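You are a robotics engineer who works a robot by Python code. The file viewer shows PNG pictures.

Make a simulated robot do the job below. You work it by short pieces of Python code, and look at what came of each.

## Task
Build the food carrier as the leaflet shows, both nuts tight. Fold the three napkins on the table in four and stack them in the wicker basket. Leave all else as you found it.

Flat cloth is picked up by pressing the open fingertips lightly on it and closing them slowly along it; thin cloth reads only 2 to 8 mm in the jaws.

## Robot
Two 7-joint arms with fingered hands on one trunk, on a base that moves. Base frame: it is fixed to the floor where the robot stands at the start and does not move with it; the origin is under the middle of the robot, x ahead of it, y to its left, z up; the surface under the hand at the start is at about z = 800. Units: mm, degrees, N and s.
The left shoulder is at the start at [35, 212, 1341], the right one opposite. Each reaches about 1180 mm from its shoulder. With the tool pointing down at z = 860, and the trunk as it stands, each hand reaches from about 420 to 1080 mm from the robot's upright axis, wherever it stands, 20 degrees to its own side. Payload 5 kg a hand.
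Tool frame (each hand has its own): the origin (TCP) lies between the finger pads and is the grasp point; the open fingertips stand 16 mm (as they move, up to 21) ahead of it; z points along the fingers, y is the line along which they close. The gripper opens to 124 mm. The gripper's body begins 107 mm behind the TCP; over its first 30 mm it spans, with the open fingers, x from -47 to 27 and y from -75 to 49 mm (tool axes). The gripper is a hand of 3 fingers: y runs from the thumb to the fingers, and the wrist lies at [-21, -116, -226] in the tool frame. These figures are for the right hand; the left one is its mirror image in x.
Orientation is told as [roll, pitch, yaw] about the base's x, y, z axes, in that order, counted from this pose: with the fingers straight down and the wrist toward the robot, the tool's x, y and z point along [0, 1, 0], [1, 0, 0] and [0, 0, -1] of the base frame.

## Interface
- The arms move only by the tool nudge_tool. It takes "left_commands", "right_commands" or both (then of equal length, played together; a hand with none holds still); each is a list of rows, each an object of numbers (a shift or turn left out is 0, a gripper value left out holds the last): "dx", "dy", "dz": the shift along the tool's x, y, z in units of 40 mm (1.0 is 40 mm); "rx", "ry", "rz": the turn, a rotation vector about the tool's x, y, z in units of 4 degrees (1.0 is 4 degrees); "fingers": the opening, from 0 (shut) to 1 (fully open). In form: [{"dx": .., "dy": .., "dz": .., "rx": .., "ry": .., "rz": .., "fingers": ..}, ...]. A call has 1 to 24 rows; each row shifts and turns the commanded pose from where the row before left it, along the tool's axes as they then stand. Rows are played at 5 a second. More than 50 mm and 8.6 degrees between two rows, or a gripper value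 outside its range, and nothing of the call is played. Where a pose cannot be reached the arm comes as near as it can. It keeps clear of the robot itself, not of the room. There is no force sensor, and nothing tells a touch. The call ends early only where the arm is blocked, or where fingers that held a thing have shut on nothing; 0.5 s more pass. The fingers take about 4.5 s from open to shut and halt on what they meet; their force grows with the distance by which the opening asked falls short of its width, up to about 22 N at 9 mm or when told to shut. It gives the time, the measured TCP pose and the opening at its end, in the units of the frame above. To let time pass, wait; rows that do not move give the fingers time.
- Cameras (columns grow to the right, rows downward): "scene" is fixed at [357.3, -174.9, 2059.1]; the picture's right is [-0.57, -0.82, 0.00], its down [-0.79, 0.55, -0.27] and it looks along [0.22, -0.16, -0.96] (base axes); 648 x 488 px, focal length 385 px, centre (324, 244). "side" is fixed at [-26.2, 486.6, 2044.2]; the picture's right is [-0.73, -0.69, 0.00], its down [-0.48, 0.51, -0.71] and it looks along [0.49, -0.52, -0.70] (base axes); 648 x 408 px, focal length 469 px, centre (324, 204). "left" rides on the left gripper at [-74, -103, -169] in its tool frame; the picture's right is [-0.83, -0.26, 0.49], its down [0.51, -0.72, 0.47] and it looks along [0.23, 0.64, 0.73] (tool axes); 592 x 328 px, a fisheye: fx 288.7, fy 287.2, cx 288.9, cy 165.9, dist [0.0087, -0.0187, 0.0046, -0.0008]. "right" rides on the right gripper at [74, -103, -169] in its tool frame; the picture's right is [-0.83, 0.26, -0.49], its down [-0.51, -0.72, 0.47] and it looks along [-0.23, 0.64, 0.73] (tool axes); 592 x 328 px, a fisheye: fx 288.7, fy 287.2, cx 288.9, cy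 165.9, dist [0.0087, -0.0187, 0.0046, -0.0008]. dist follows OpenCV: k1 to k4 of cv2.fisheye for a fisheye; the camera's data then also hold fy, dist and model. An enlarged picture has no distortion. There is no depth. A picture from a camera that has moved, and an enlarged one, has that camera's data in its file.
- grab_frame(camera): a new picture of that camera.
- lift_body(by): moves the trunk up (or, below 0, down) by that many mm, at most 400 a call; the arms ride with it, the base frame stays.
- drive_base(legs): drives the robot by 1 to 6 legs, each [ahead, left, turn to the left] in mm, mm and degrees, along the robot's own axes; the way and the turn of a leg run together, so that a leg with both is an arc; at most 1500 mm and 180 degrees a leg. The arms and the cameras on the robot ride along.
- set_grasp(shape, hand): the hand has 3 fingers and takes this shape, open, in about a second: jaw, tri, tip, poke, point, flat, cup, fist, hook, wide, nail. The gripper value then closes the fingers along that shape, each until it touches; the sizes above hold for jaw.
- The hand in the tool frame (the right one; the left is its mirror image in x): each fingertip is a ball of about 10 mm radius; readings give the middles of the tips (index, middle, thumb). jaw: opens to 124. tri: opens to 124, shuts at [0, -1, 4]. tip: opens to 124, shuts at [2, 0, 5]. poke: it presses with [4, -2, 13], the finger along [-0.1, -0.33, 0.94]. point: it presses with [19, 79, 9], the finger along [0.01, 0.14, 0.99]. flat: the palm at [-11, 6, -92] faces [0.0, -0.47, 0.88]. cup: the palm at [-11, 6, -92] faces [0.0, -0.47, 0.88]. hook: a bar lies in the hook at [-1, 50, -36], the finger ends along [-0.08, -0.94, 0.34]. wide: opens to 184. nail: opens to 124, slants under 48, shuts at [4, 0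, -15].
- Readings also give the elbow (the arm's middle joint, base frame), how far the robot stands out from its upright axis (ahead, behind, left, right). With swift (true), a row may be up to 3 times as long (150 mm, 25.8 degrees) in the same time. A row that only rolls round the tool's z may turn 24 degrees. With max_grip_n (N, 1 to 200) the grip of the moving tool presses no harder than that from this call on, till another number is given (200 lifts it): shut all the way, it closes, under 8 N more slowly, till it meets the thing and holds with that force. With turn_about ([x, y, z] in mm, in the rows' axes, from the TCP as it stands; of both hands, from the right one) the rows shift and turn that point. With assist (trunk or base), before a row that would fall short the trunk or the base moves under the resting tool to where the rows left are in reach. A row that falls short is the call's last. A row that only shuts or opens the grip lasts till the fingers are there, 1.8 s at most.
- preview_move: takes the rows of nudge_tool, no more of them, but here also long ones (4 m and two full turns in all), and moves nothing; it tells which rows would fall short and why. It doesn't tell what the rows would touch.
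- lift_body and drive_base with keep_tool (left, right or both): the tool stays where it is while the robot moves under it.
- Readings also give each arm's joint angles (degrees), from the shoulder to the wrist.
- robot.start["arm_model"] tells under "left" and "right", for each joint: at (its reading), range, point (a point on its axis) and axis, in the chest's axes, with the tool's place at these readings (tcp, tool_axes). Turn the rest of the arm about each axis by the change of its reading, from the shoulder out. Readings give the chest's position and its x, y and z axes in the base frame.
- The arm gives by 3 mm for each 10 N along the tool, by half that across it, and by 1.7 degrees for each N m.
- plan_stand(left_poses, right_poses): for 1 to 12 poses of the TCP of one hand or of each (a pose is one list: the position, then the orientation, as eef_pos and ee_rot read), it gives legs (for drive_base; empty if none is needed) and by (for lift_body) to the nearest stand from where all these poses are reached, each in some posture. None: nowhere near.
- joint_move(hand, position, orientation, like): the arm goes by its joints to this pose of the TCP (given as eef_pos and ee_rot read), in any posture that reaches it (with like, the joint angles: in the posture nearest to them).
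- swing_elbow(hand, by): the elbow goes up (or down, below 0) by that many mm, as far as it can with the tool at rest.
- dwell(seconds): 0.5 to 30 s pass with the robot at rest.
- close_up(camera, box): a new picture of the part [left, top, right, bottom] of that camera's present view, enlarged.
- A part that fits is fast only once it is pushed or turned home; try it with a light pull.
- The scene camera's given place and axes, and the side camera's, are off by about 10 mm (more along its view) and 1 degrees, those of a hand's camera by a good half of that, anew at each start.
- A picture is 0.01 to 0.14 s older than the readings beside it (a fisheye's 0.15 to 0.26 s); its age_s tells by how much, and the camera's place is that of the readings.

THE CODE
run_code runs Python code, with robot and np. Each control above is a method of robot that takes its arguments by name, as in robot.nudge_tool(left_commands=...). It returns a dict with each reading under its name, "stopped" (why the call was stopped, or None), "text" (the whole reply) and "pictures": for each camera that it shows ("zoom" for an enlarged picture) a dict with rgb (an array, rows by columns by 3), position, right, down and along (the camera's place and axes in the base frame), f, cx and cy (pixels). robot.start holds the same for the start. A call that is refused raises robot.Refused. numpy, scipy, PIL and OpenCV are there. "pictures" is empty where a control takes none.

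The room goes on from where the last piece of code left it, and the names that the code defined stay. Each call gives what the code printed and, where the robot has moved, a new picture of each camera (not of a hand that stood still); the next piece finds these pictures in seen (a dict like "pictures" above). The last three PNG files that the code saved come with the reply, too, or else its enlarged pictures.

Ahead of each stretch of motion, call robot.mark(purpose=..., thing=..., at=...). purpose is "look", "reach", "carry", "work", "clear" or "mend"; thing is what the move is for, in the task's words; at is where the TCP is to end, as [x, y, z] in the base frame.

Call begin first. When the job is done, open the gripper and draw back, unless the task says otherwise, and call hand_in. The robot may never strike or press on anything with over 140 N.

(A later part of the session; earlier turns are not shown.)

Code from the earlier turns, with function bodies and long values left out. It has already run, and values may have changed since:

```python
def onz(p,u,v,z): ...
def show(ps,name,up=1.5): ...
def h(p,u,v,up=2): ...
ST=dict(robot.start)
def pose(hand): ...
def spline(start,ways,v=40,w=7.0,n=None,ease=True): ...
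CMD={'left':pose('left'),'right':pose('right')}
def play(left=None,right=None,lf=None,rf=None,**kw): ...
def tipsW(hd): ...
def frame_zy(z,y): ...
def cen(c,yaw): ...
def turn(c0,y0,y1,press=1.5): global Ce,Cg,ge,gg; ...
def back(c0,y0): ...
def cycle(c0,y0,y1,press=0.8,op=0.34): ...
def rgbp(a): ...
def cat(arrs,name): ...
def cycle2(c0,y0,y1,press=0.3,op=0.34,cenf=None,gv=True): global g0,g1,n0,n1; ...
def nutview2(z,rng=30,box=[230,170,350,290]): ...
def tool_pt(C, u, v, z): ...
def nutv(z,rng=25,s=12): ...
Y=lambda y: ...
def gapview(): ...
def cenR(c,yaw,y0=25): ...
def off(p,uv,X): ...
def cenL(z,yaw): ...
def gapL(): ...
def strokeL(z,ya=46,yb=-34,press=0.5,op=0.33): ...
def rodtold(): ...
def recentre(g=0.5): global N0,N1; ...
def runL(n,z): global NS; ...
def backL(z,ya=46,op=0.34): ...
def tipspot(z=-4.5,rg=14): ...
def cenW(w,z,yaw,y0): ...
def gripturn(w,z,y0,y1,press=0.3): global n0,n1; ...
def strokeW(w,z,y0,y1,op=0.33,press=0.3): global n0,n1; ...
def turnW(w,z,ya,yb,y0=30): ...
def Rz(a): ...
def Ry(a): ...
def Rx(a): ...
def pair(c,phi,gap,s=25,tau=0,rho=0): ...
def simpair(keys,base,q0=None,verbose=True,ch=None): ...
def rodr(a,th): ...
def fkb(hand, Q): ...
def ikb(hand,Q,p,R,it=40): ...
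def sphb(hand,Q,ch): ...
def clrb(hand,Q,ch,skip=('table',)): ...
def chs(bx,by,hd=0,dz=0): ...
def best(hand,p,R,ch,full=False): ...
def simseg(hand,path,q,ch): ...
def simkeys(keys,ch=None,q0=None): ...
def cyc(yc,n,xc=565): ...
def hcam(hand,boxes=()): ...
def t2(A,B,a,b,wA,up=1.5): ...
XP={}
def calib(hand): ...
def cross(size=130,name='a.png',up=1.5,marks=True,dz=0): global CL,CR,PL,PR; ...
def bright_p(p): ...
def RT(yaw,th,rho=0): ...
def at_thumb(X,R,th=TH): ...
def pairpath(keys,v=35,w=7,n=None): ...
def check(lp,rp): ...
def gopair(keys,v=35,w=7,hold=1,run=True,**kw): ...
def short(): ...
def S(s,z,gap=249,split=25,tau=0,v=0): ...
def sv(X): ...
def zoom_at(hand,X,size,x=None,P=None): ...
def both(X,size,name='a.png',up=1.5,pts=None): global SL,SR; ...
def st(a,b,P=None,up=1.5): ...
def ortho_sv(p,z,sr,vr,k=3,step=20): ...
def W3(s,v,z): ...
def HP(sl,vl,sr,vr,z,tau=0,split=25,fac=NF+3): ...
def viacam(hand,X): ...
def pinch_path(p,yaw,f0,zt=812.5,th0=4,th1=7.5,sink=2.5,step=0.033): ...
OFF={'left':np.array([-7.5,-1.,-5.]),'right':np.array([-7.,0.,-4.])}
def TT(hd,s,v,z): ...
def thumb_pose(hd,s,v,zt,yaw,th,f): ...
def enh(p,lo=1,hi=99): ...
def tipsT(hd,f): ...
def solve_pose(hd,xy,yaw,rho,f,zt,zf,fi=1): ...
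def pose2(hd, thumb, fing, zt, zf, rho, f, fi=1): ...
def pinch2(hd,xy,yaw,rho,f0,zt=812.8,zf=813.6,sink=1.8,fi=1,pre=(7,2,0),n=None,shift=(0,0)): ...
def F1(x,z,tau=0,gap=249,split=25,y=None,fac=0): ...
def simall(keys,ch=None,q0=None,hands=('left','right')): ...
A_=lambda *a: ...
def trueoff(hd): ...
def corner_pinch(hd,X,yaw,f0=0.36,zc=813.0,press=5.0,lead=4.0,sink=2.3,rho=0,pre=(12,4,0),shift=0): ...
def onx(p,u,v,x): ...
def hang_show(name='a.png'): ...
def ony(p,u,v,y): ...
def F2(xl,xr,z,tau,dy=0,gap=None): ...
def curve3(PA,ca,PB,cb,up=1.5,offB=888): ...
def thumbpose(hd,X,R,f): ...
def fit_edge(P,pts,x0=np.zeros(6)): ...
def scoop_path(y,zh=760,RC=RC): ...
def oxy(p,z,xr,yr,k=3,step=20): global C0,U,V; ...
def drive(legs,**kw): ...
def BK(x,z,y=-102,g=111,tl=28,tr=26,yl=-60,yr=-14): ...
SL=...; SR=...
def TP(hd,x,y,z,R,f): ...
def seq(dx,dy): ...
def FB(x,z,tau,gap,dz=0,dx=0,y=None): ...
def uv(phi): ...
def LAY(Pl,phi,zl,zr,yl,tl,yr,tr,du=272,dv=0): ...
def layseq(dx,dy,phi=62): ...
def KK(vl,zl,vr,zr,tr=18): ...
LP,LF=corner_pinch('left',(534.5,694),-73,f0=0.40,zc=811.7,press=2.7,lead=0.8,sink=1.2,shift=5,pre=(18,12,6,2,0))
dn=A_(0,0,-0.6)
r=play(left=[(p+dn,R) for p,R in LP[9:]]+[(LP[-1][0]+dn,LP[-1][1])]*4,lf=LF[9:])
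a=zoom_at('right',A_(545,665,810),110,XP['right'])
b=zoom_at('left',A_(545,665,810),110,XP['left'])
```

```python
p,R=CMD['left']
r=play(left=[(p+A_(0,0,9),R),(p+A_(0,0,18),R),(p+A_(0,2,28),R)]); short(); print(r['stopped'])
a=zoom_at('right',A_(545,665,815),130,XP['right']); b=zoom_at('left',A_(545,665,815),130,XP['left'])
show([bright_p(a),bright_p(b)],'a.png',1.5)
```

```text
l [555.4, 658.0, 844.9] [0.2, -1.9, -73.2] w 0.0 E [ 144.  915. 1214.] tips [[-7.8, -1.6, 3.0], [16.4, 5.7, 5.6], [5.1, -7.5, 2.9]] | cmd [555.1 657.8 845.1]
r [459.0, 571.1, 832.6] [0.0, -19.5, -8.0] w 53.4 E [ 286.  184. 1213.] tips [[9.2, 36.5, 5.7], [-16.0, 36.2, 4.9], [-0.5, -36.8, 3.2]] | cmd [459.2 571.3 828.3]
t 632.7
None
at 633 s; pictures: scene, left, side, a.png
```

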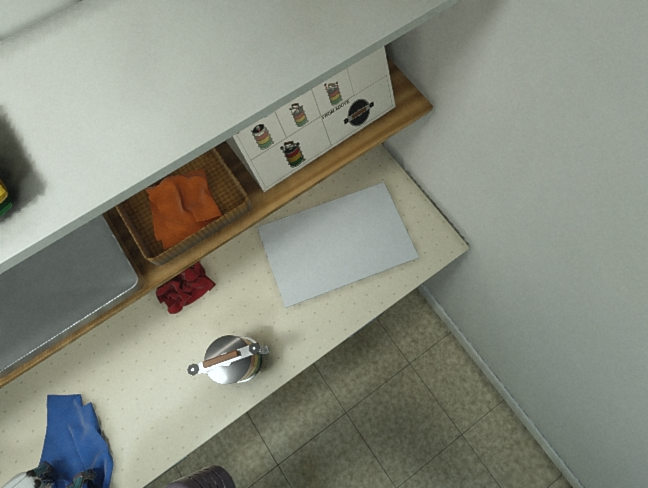

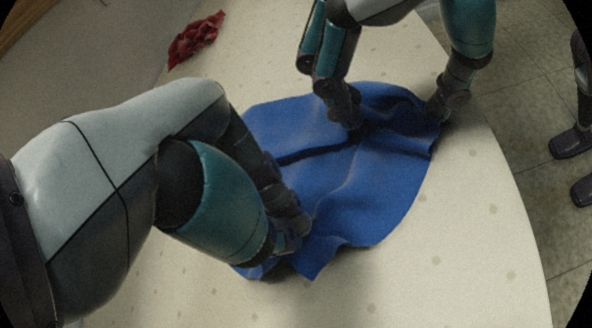

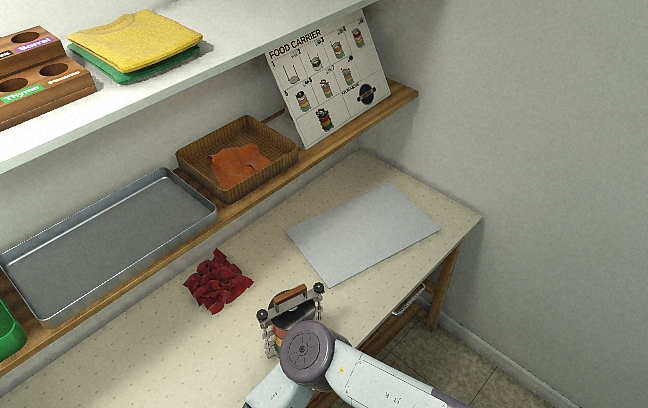

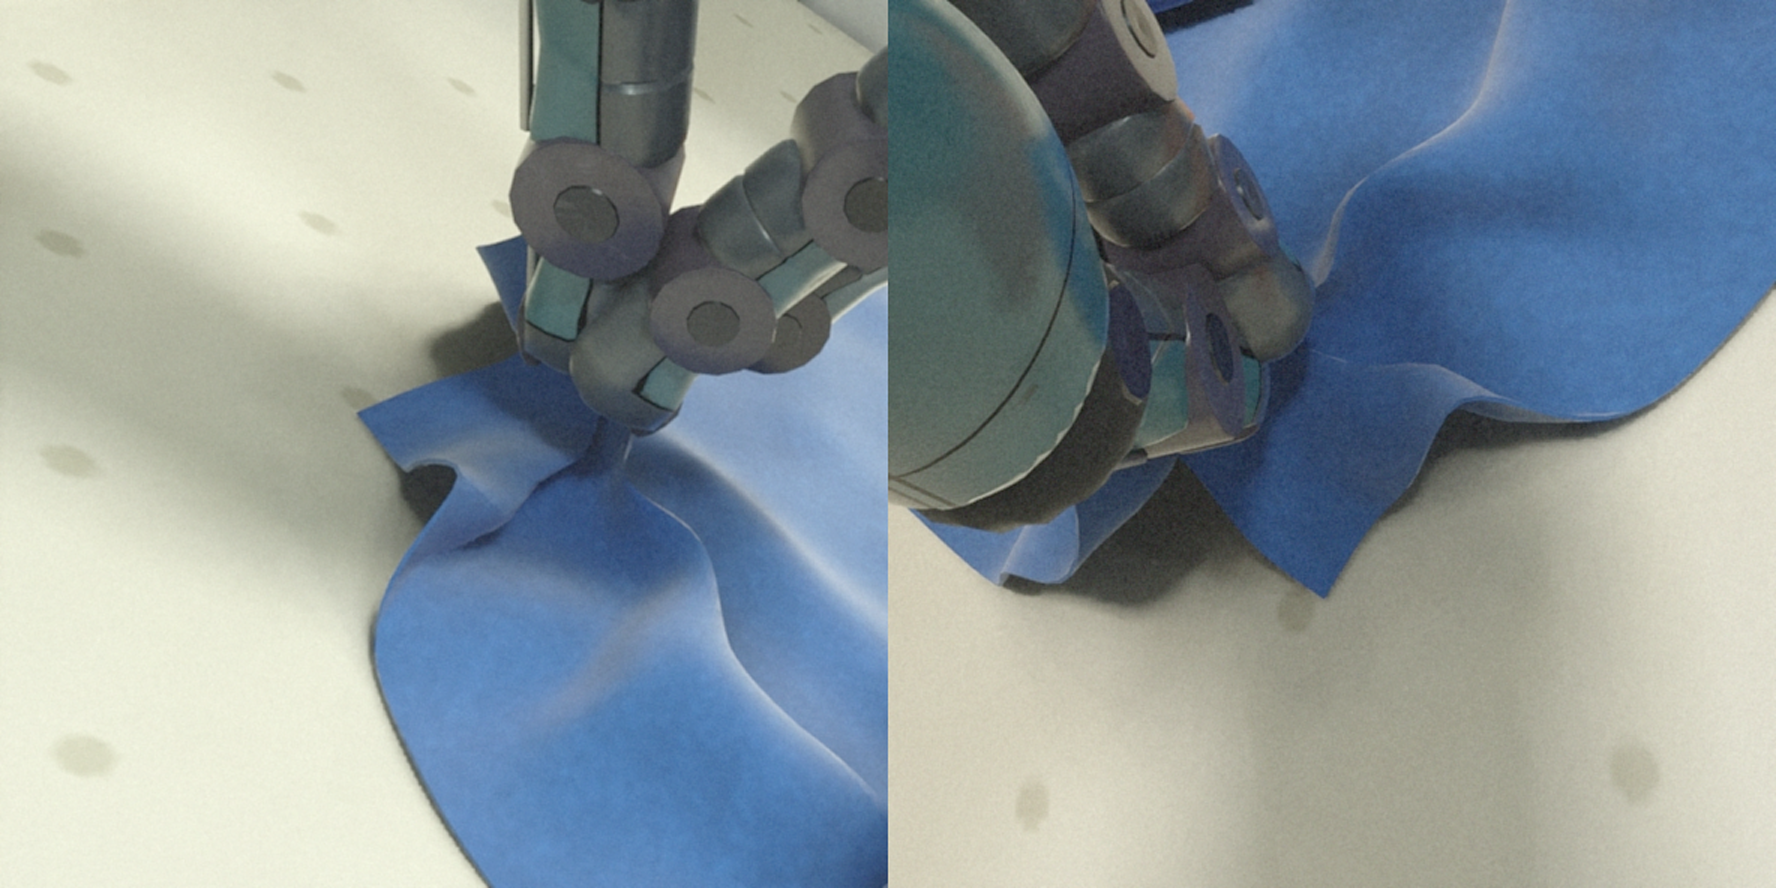

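```python
robot.mark(purpose="work",thing="blue napkin: pull its short edge straight",at=[578,748,838])
lp=spline(CMD['left'],[((565,700,846),RT(-66,3)),((578,748,838),RT(-58,4))],v=18,w=4)
if check(lp,None):
    r=play(left=lp+[lp[-1]]); short(); print(r['stopped'])
calib('left');calib('right')
a=zoom_at('right',A_(545,735,815),170,XP['right']); b=zoom_at('left',A_(450,585,815),170,XP['left'])
show([bright_p(a),bright_p(b)],'a.png',1.5)
```

```text
L err   0 clr  144 shelf   @0/7 mg  41 j5 q [81, 52, -86, 66, 123, -45, -67] E [118, 937, 1213]
l [578.3, 747.4, 837.6] [0.1, -4.0, -58.1] w 0.0 E [ 118.  937. 1210.] tips [[-7.8, -1.6, 3.0], [16.8, 6.7, 7.0], [5.1, -7.5, 2.9]] | cmd [578. 748. 838.]
r [458.6, 571.1, 832.6] [0.0, -19.4, -7.9] w 52.4 E [ 286.  184. 1213.] tips [[9.2, 36.5, 5.7], [-16.0, 36.2, 4.9], [0.4, -36.6, 3.7]] | cmd [459.2 571.3 828.3]
t 634.8
None
left pnp [-1.6 -2.3 -5.1  0.2  0.3 -0.4] 22 0.75
right pnp [-9.8 -0.2  1.3 -0.6  1.3  0.2] 15 0.44
at 635 s; pictures: scene, left, side, a.png
```

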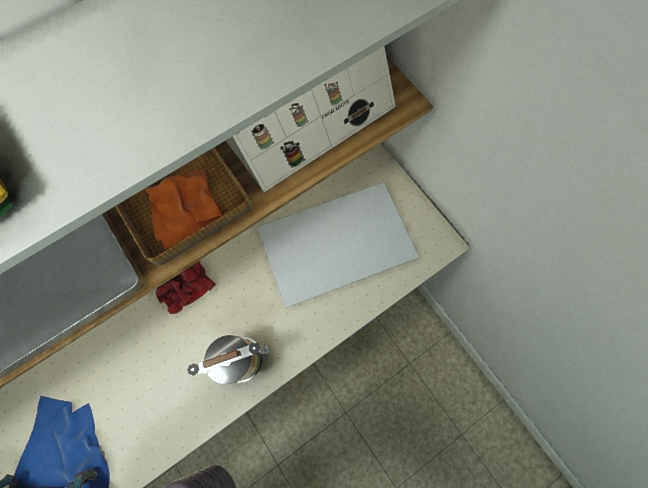

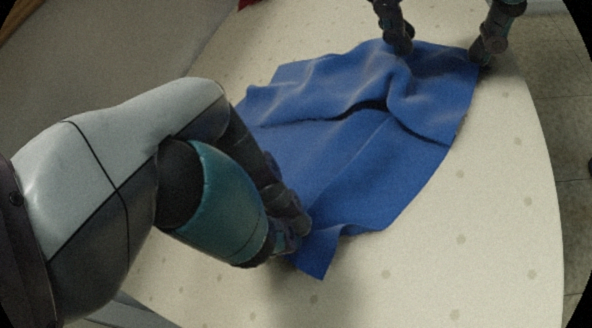

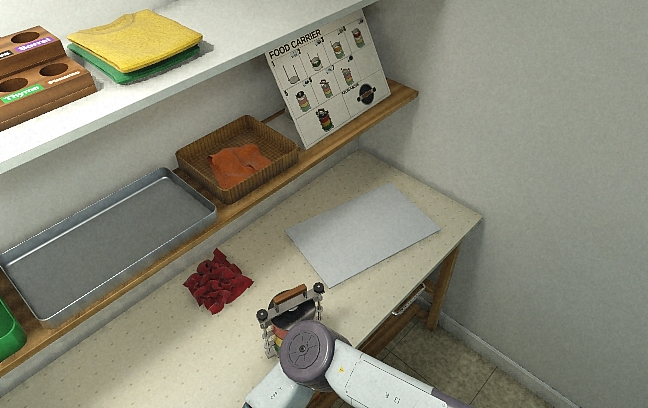

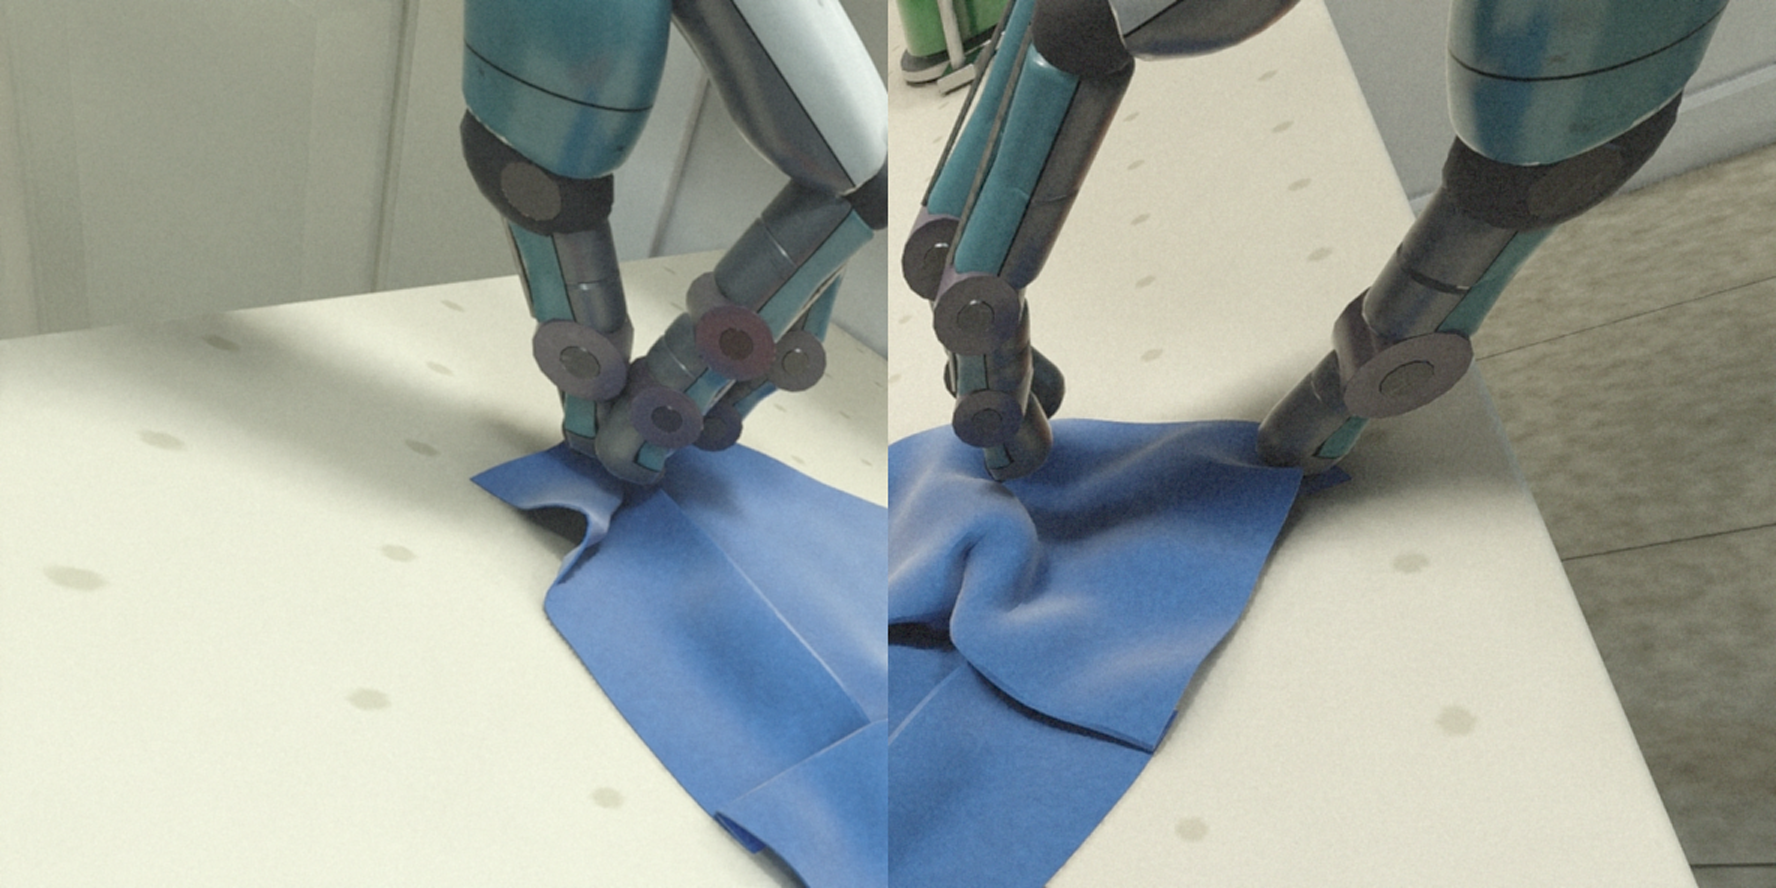

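```python
lp=spline(CMD['left'],[((595,770,838),RT(-56,4))],v=10,w=4)
r=play(left=lp+[lp[-1]]); short(); print(r['stopped'])
a=zoom_at('right',A_(530,700,815),230,XP['right']); b=zoom_at('left',A_(450,595,815),170,XP['left'])
show([bright_p(a),bright_p(b)],'a.png',1.5)
```

```text
l [595.2, 769.8, 837.2] [0.1, -4.2, -56.0] w 0.0 E [ 127.  930. 1210.] tips [[-7.8, -1.6, 3.0], [16.8, 6.7, 7.0], [5.1, -7.5, 2.9]] | cmd [595. 770. 838.]
r [458.6, 571.0, 832.4] [0.0, -19.4, -8.0] w 53.0 E [ 287.  184. 1213.] tips [[9.2, 36.5, 5.7], [-16.0, 36.2, 4.9], [0.1, -37.5, 3.1]] | cmd [459.2 571.3 828.3]
t 636.1
None
at 636 s; pictures: scene, left, side, a.png
```

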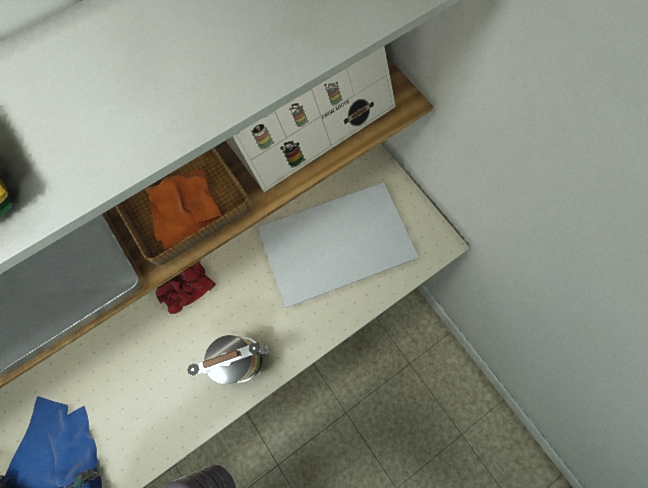

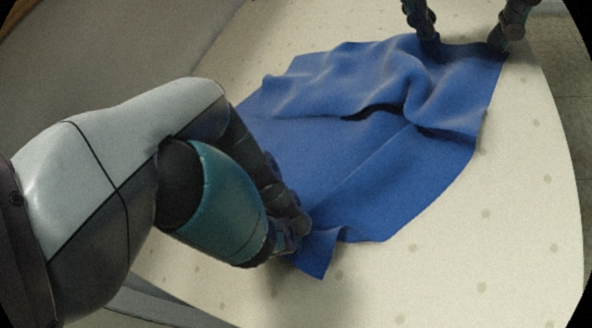

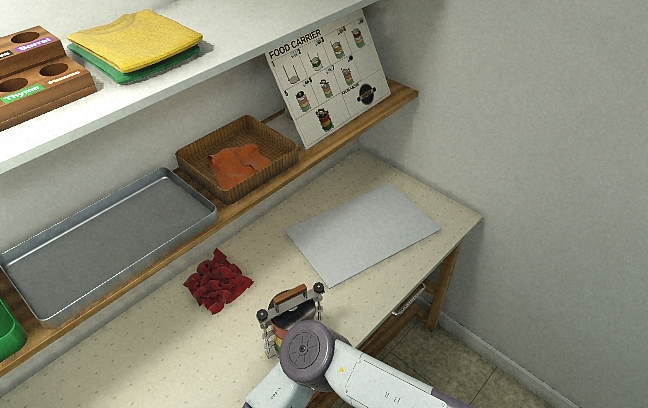

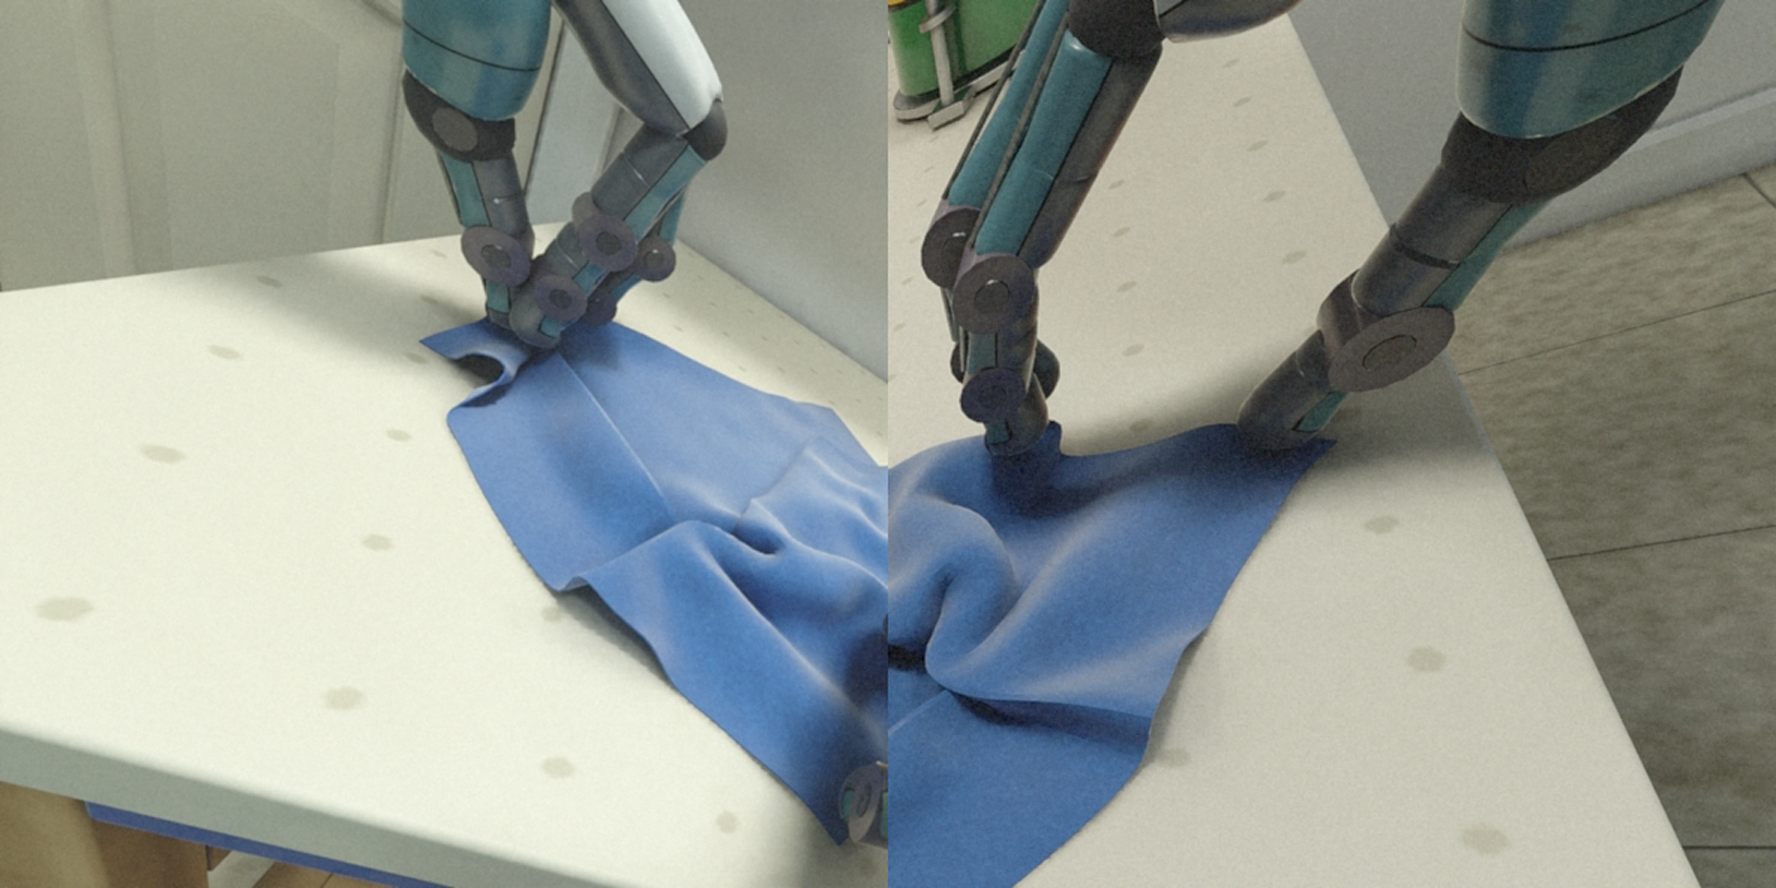

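```python
both(A_(460,575,810),170)
o=oxy(bright_p(SL),805,(390,550),(500,660),4.5,20); o2=oxy(bright_p(SR),805,(390,550),(500,660),4.5,20)
cat([o,o2],'b.png'); print((tipsW('right')+trueoff('right')).round(1), trueoff('right'))
print('D',onz(*h(a,419,341,1.5),806))
```

```text
[[489.1 574.2 833.9]
 [485.  549.3 834.6]
 [417.8 575.  811.8]] [-6.76 -0.89 -5.23]
D [555.05 793.35 806.  ]
at 636 s; pictures: a.png, b.png
```

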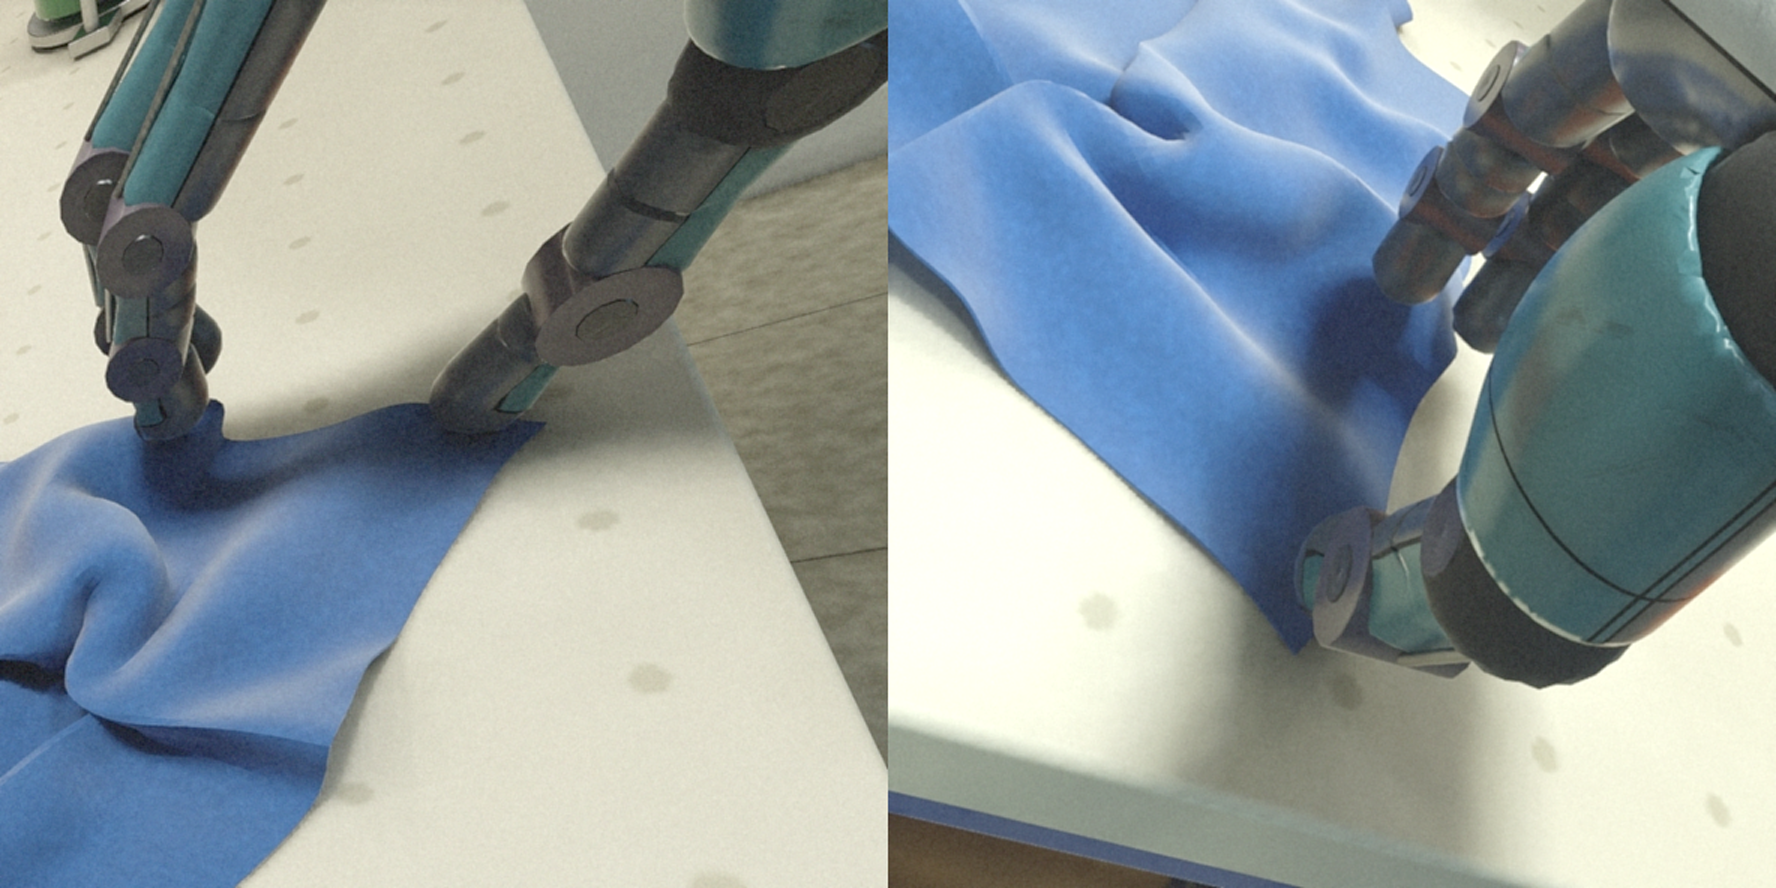

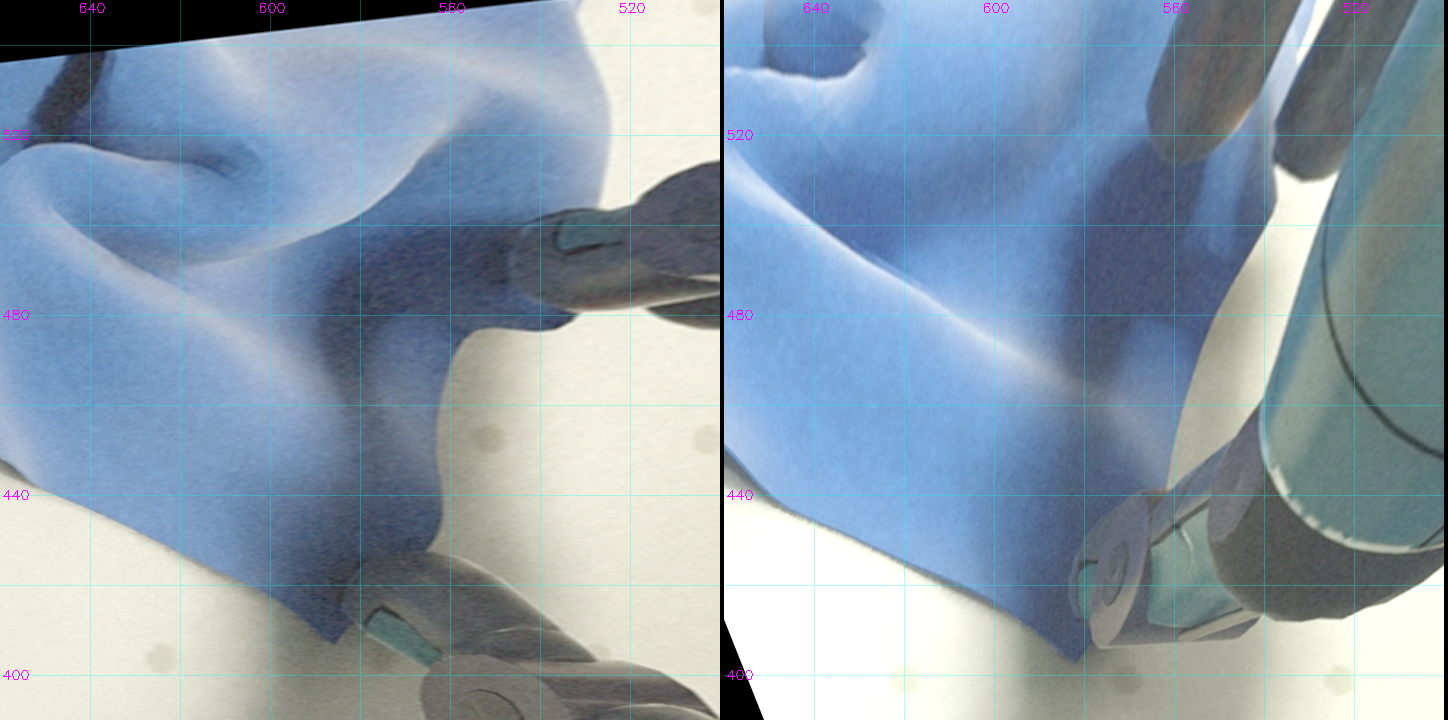

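```python
OFF['right']=trueoff('right')
robot.mark(purpose="reach",thing="blue napkin, right corner of the short edge",at=[465,579,820])
keys=[corner_pinch('right',(418,575),yw,f0=0.42,zc=811.7,press=pr,lead=ld,pre=(0,))[0][0] for yw,ld,pr in((-4,18,3.2),(0,12,3.2),(3,7,3.3),(4,2.5,3.5))]
p,R=CMD['left']; lp=[(p+A_(-2.5,-3,0)*i,R) for i in (1,2,3,4)]
r=play(left=lp+[lp[-1]],right=keys+[keys[-1]]); short(); print('give',pose('right')[0]-CMD['right'][0])
both(A_(455,578,810),130)
```

```text
l [585.3, 758.1, 837.4] [0.1, -4.1, -56.0] w 0.0 E [ 120.  937. 1213.] tips [[-7.8, -1.6, 3.0], [16.8, 6.7, 7.0], [5.1, -7.5, 2.9]] | cmd [585. 758. 838.]
r [461.5, 578.5, 821.5] [-0.1, -2.1, 4.3] w 53.0 E [ 293.  152. 1235.] tips [[9.2, 36.5, 5.7], [-16.0, 36.2, 4.9], [-0.4, -37.7, 4.2]] | cmd [461.5 578.5 819.2]
t 637.6
give [0.05 0.05 2.25]
at 638 s; pictures: scene, right, left, side, a.png
```

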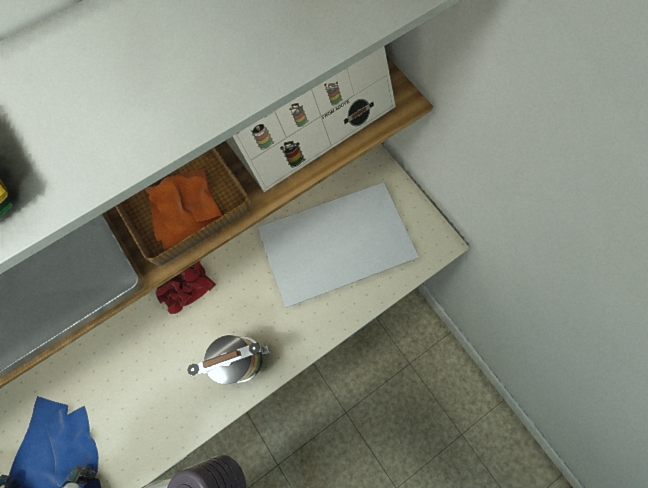

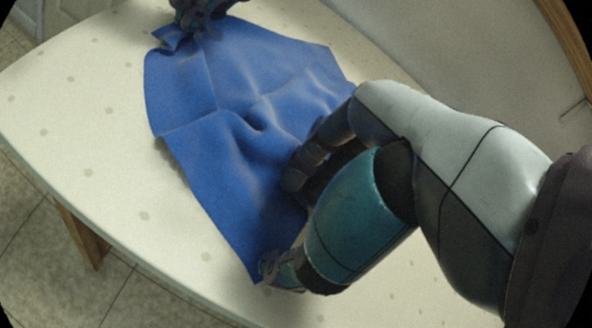

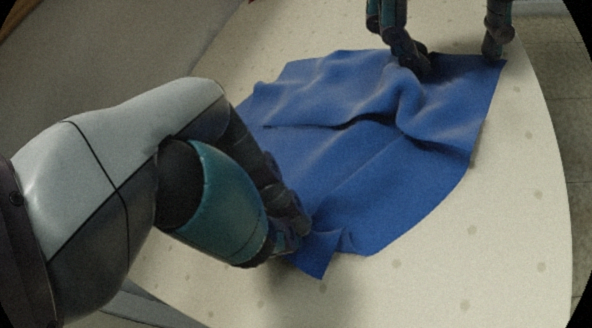

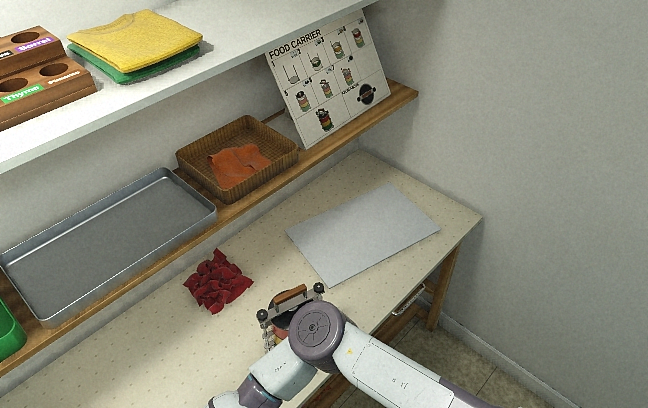

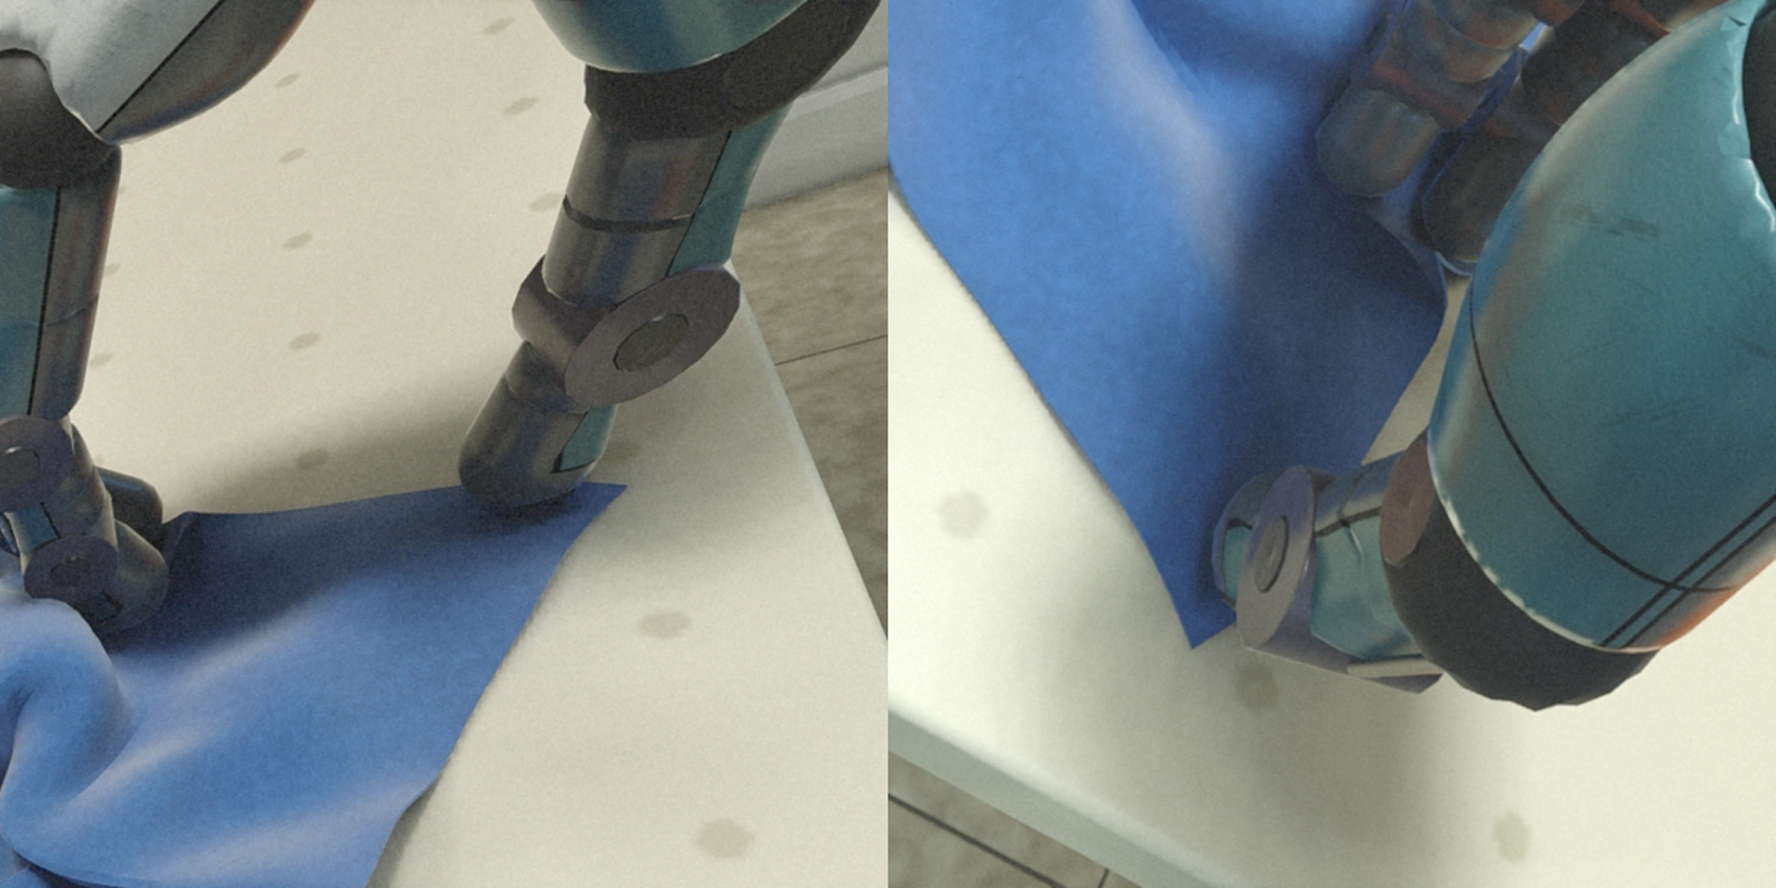

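```python
RP,RF=corner_pinch('right',(418,575),4,f0=0.42,zc=811.7,press=3.5,lead=2.5,sink=1.6,shift=8,pre=(0,))
r=play(right=RP[1:7],rf=RF[1:7]); short(); print('give',pose('right')[0]-CMD['right'][0],RF)
both(A_(460,578,810),130)
```

```text
l [585.4, 758.0, 836.8] [0.1, -4.1, -56.0] w 0.0 E [ 120.  936. 1212.] tips [[-7.8, -1.6, 3.0], [16.8, 6.7, 7.0], [5.1, -7.5, 2.9]] | cmd [585. 758. 838.]
r [467.1, 578.6, 819.9] [-0.1, -3.5, 3.9] w 20.4 E [ 292.  154. 1232.] tips [[7.7, 18.7, 3.8], [-15.0, 21.0, 3.6], [0.8, -14.6, 2.3]] | cmd [467.4 578.9 818.1]
t 639.2
give [-0.34 -0.27  1.84] [None, 0.38875, 0.3575, 0.32625, 0.295, 0.26375000000000004, 0.2325, 0.20125, 0.17, 0.0]
at 639 s; pictures: scene, right, side, a.png
```

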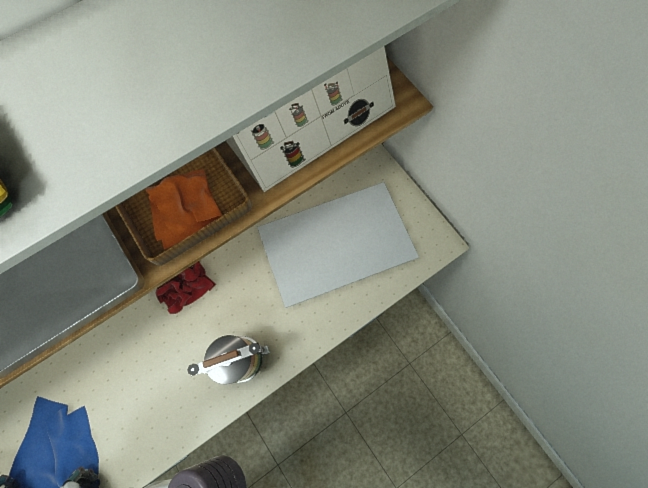

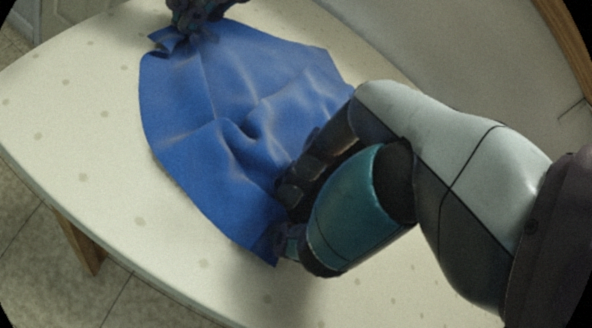

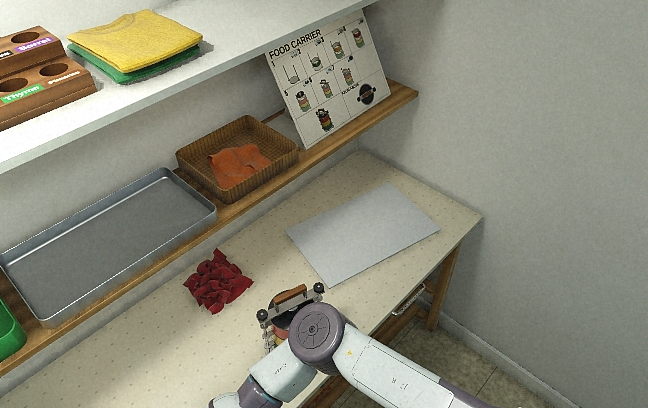

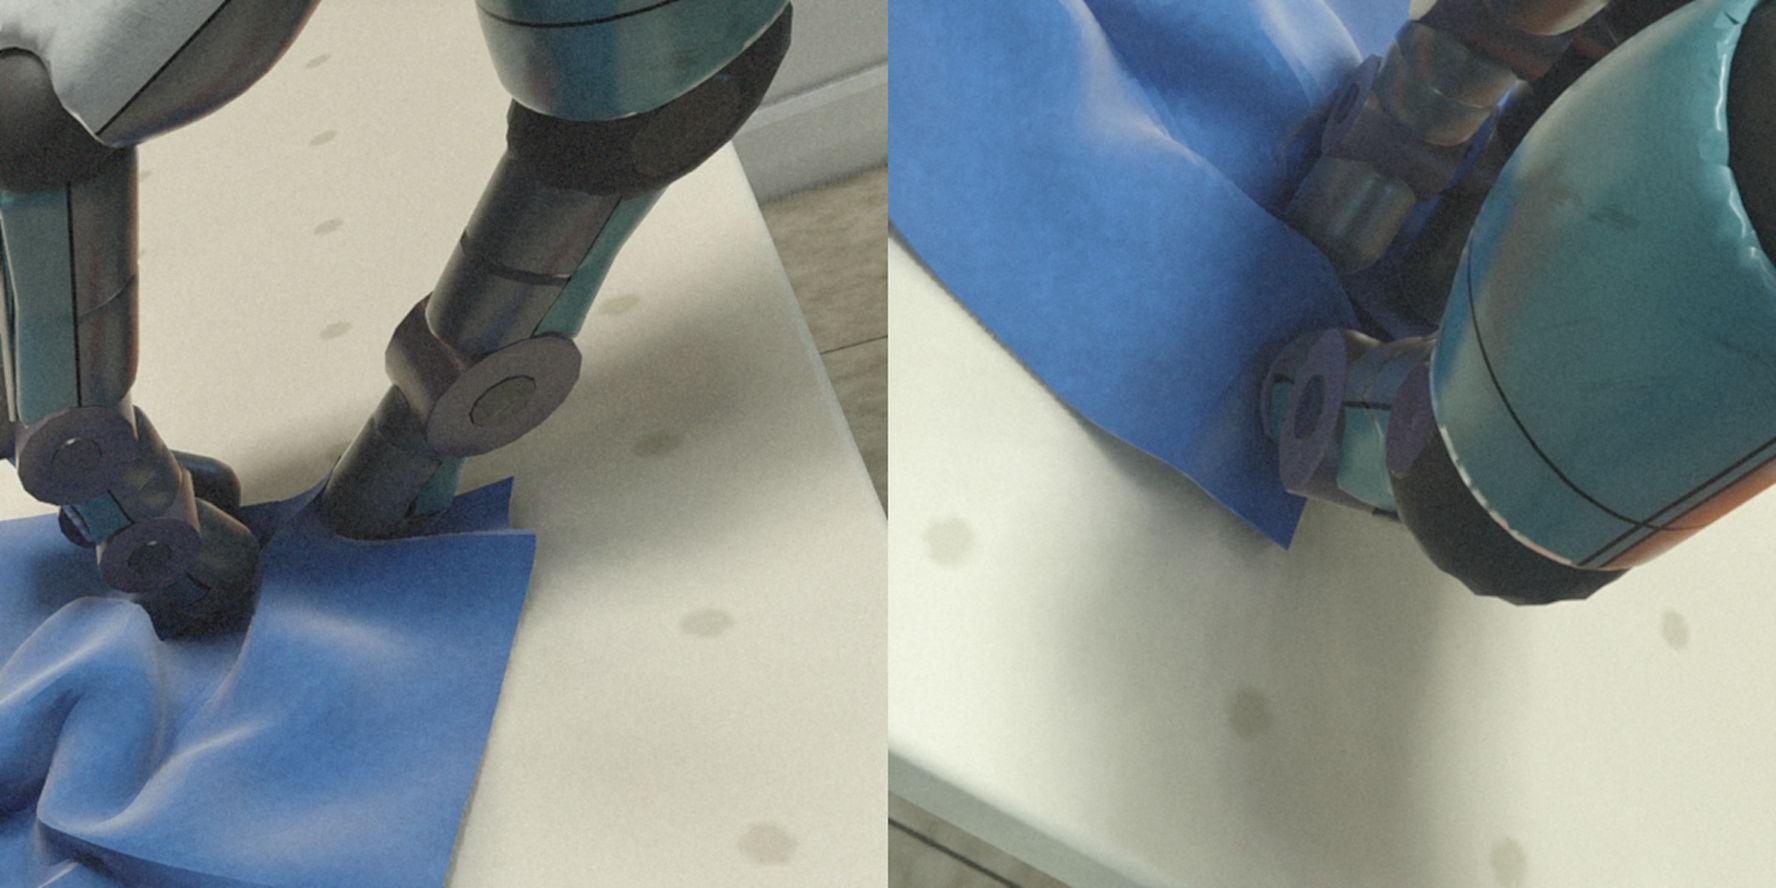

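```python
RP,RF=corner_pinch('right',(418,575),4,f0=0.42,zc=811.7,press=3.1,lead=1.2,sink=1.6,shift=8,pre=(0,))
r=play(right=RP[7:]+[RP[-1]]*4,rf=RF[7:]); short(); print('give',pose('right')[0]-CMD['right'][0])
both(A_(460,578,810),130)
```

```text
l [584.9, 758.1, 837.0] [0.1, -4.1, -56.0] w 0.0 E [ 120.  936. 1212.] tips [[-7.8, -1.6, 3.0], [16.8, 6.7, 7.0], [5.1, -7.5, 2.9]] | cmd [585. 758. 838.]
r [468.5, 580.7, 821.5] [0.0, -2.1, 3.8] w 0.0 E [ 292.  155. 1233.] tips [[5.2, 3.4, 4.6], [-14.7, 1.4, 3.7], [-1.7, -10.7, 5.6]] | cmd [469.5 579.  817.4]
t 642.2
give [-1.03  1.68  4.1 ]
at 642 s; pictures: scene, right, side, a.png
```

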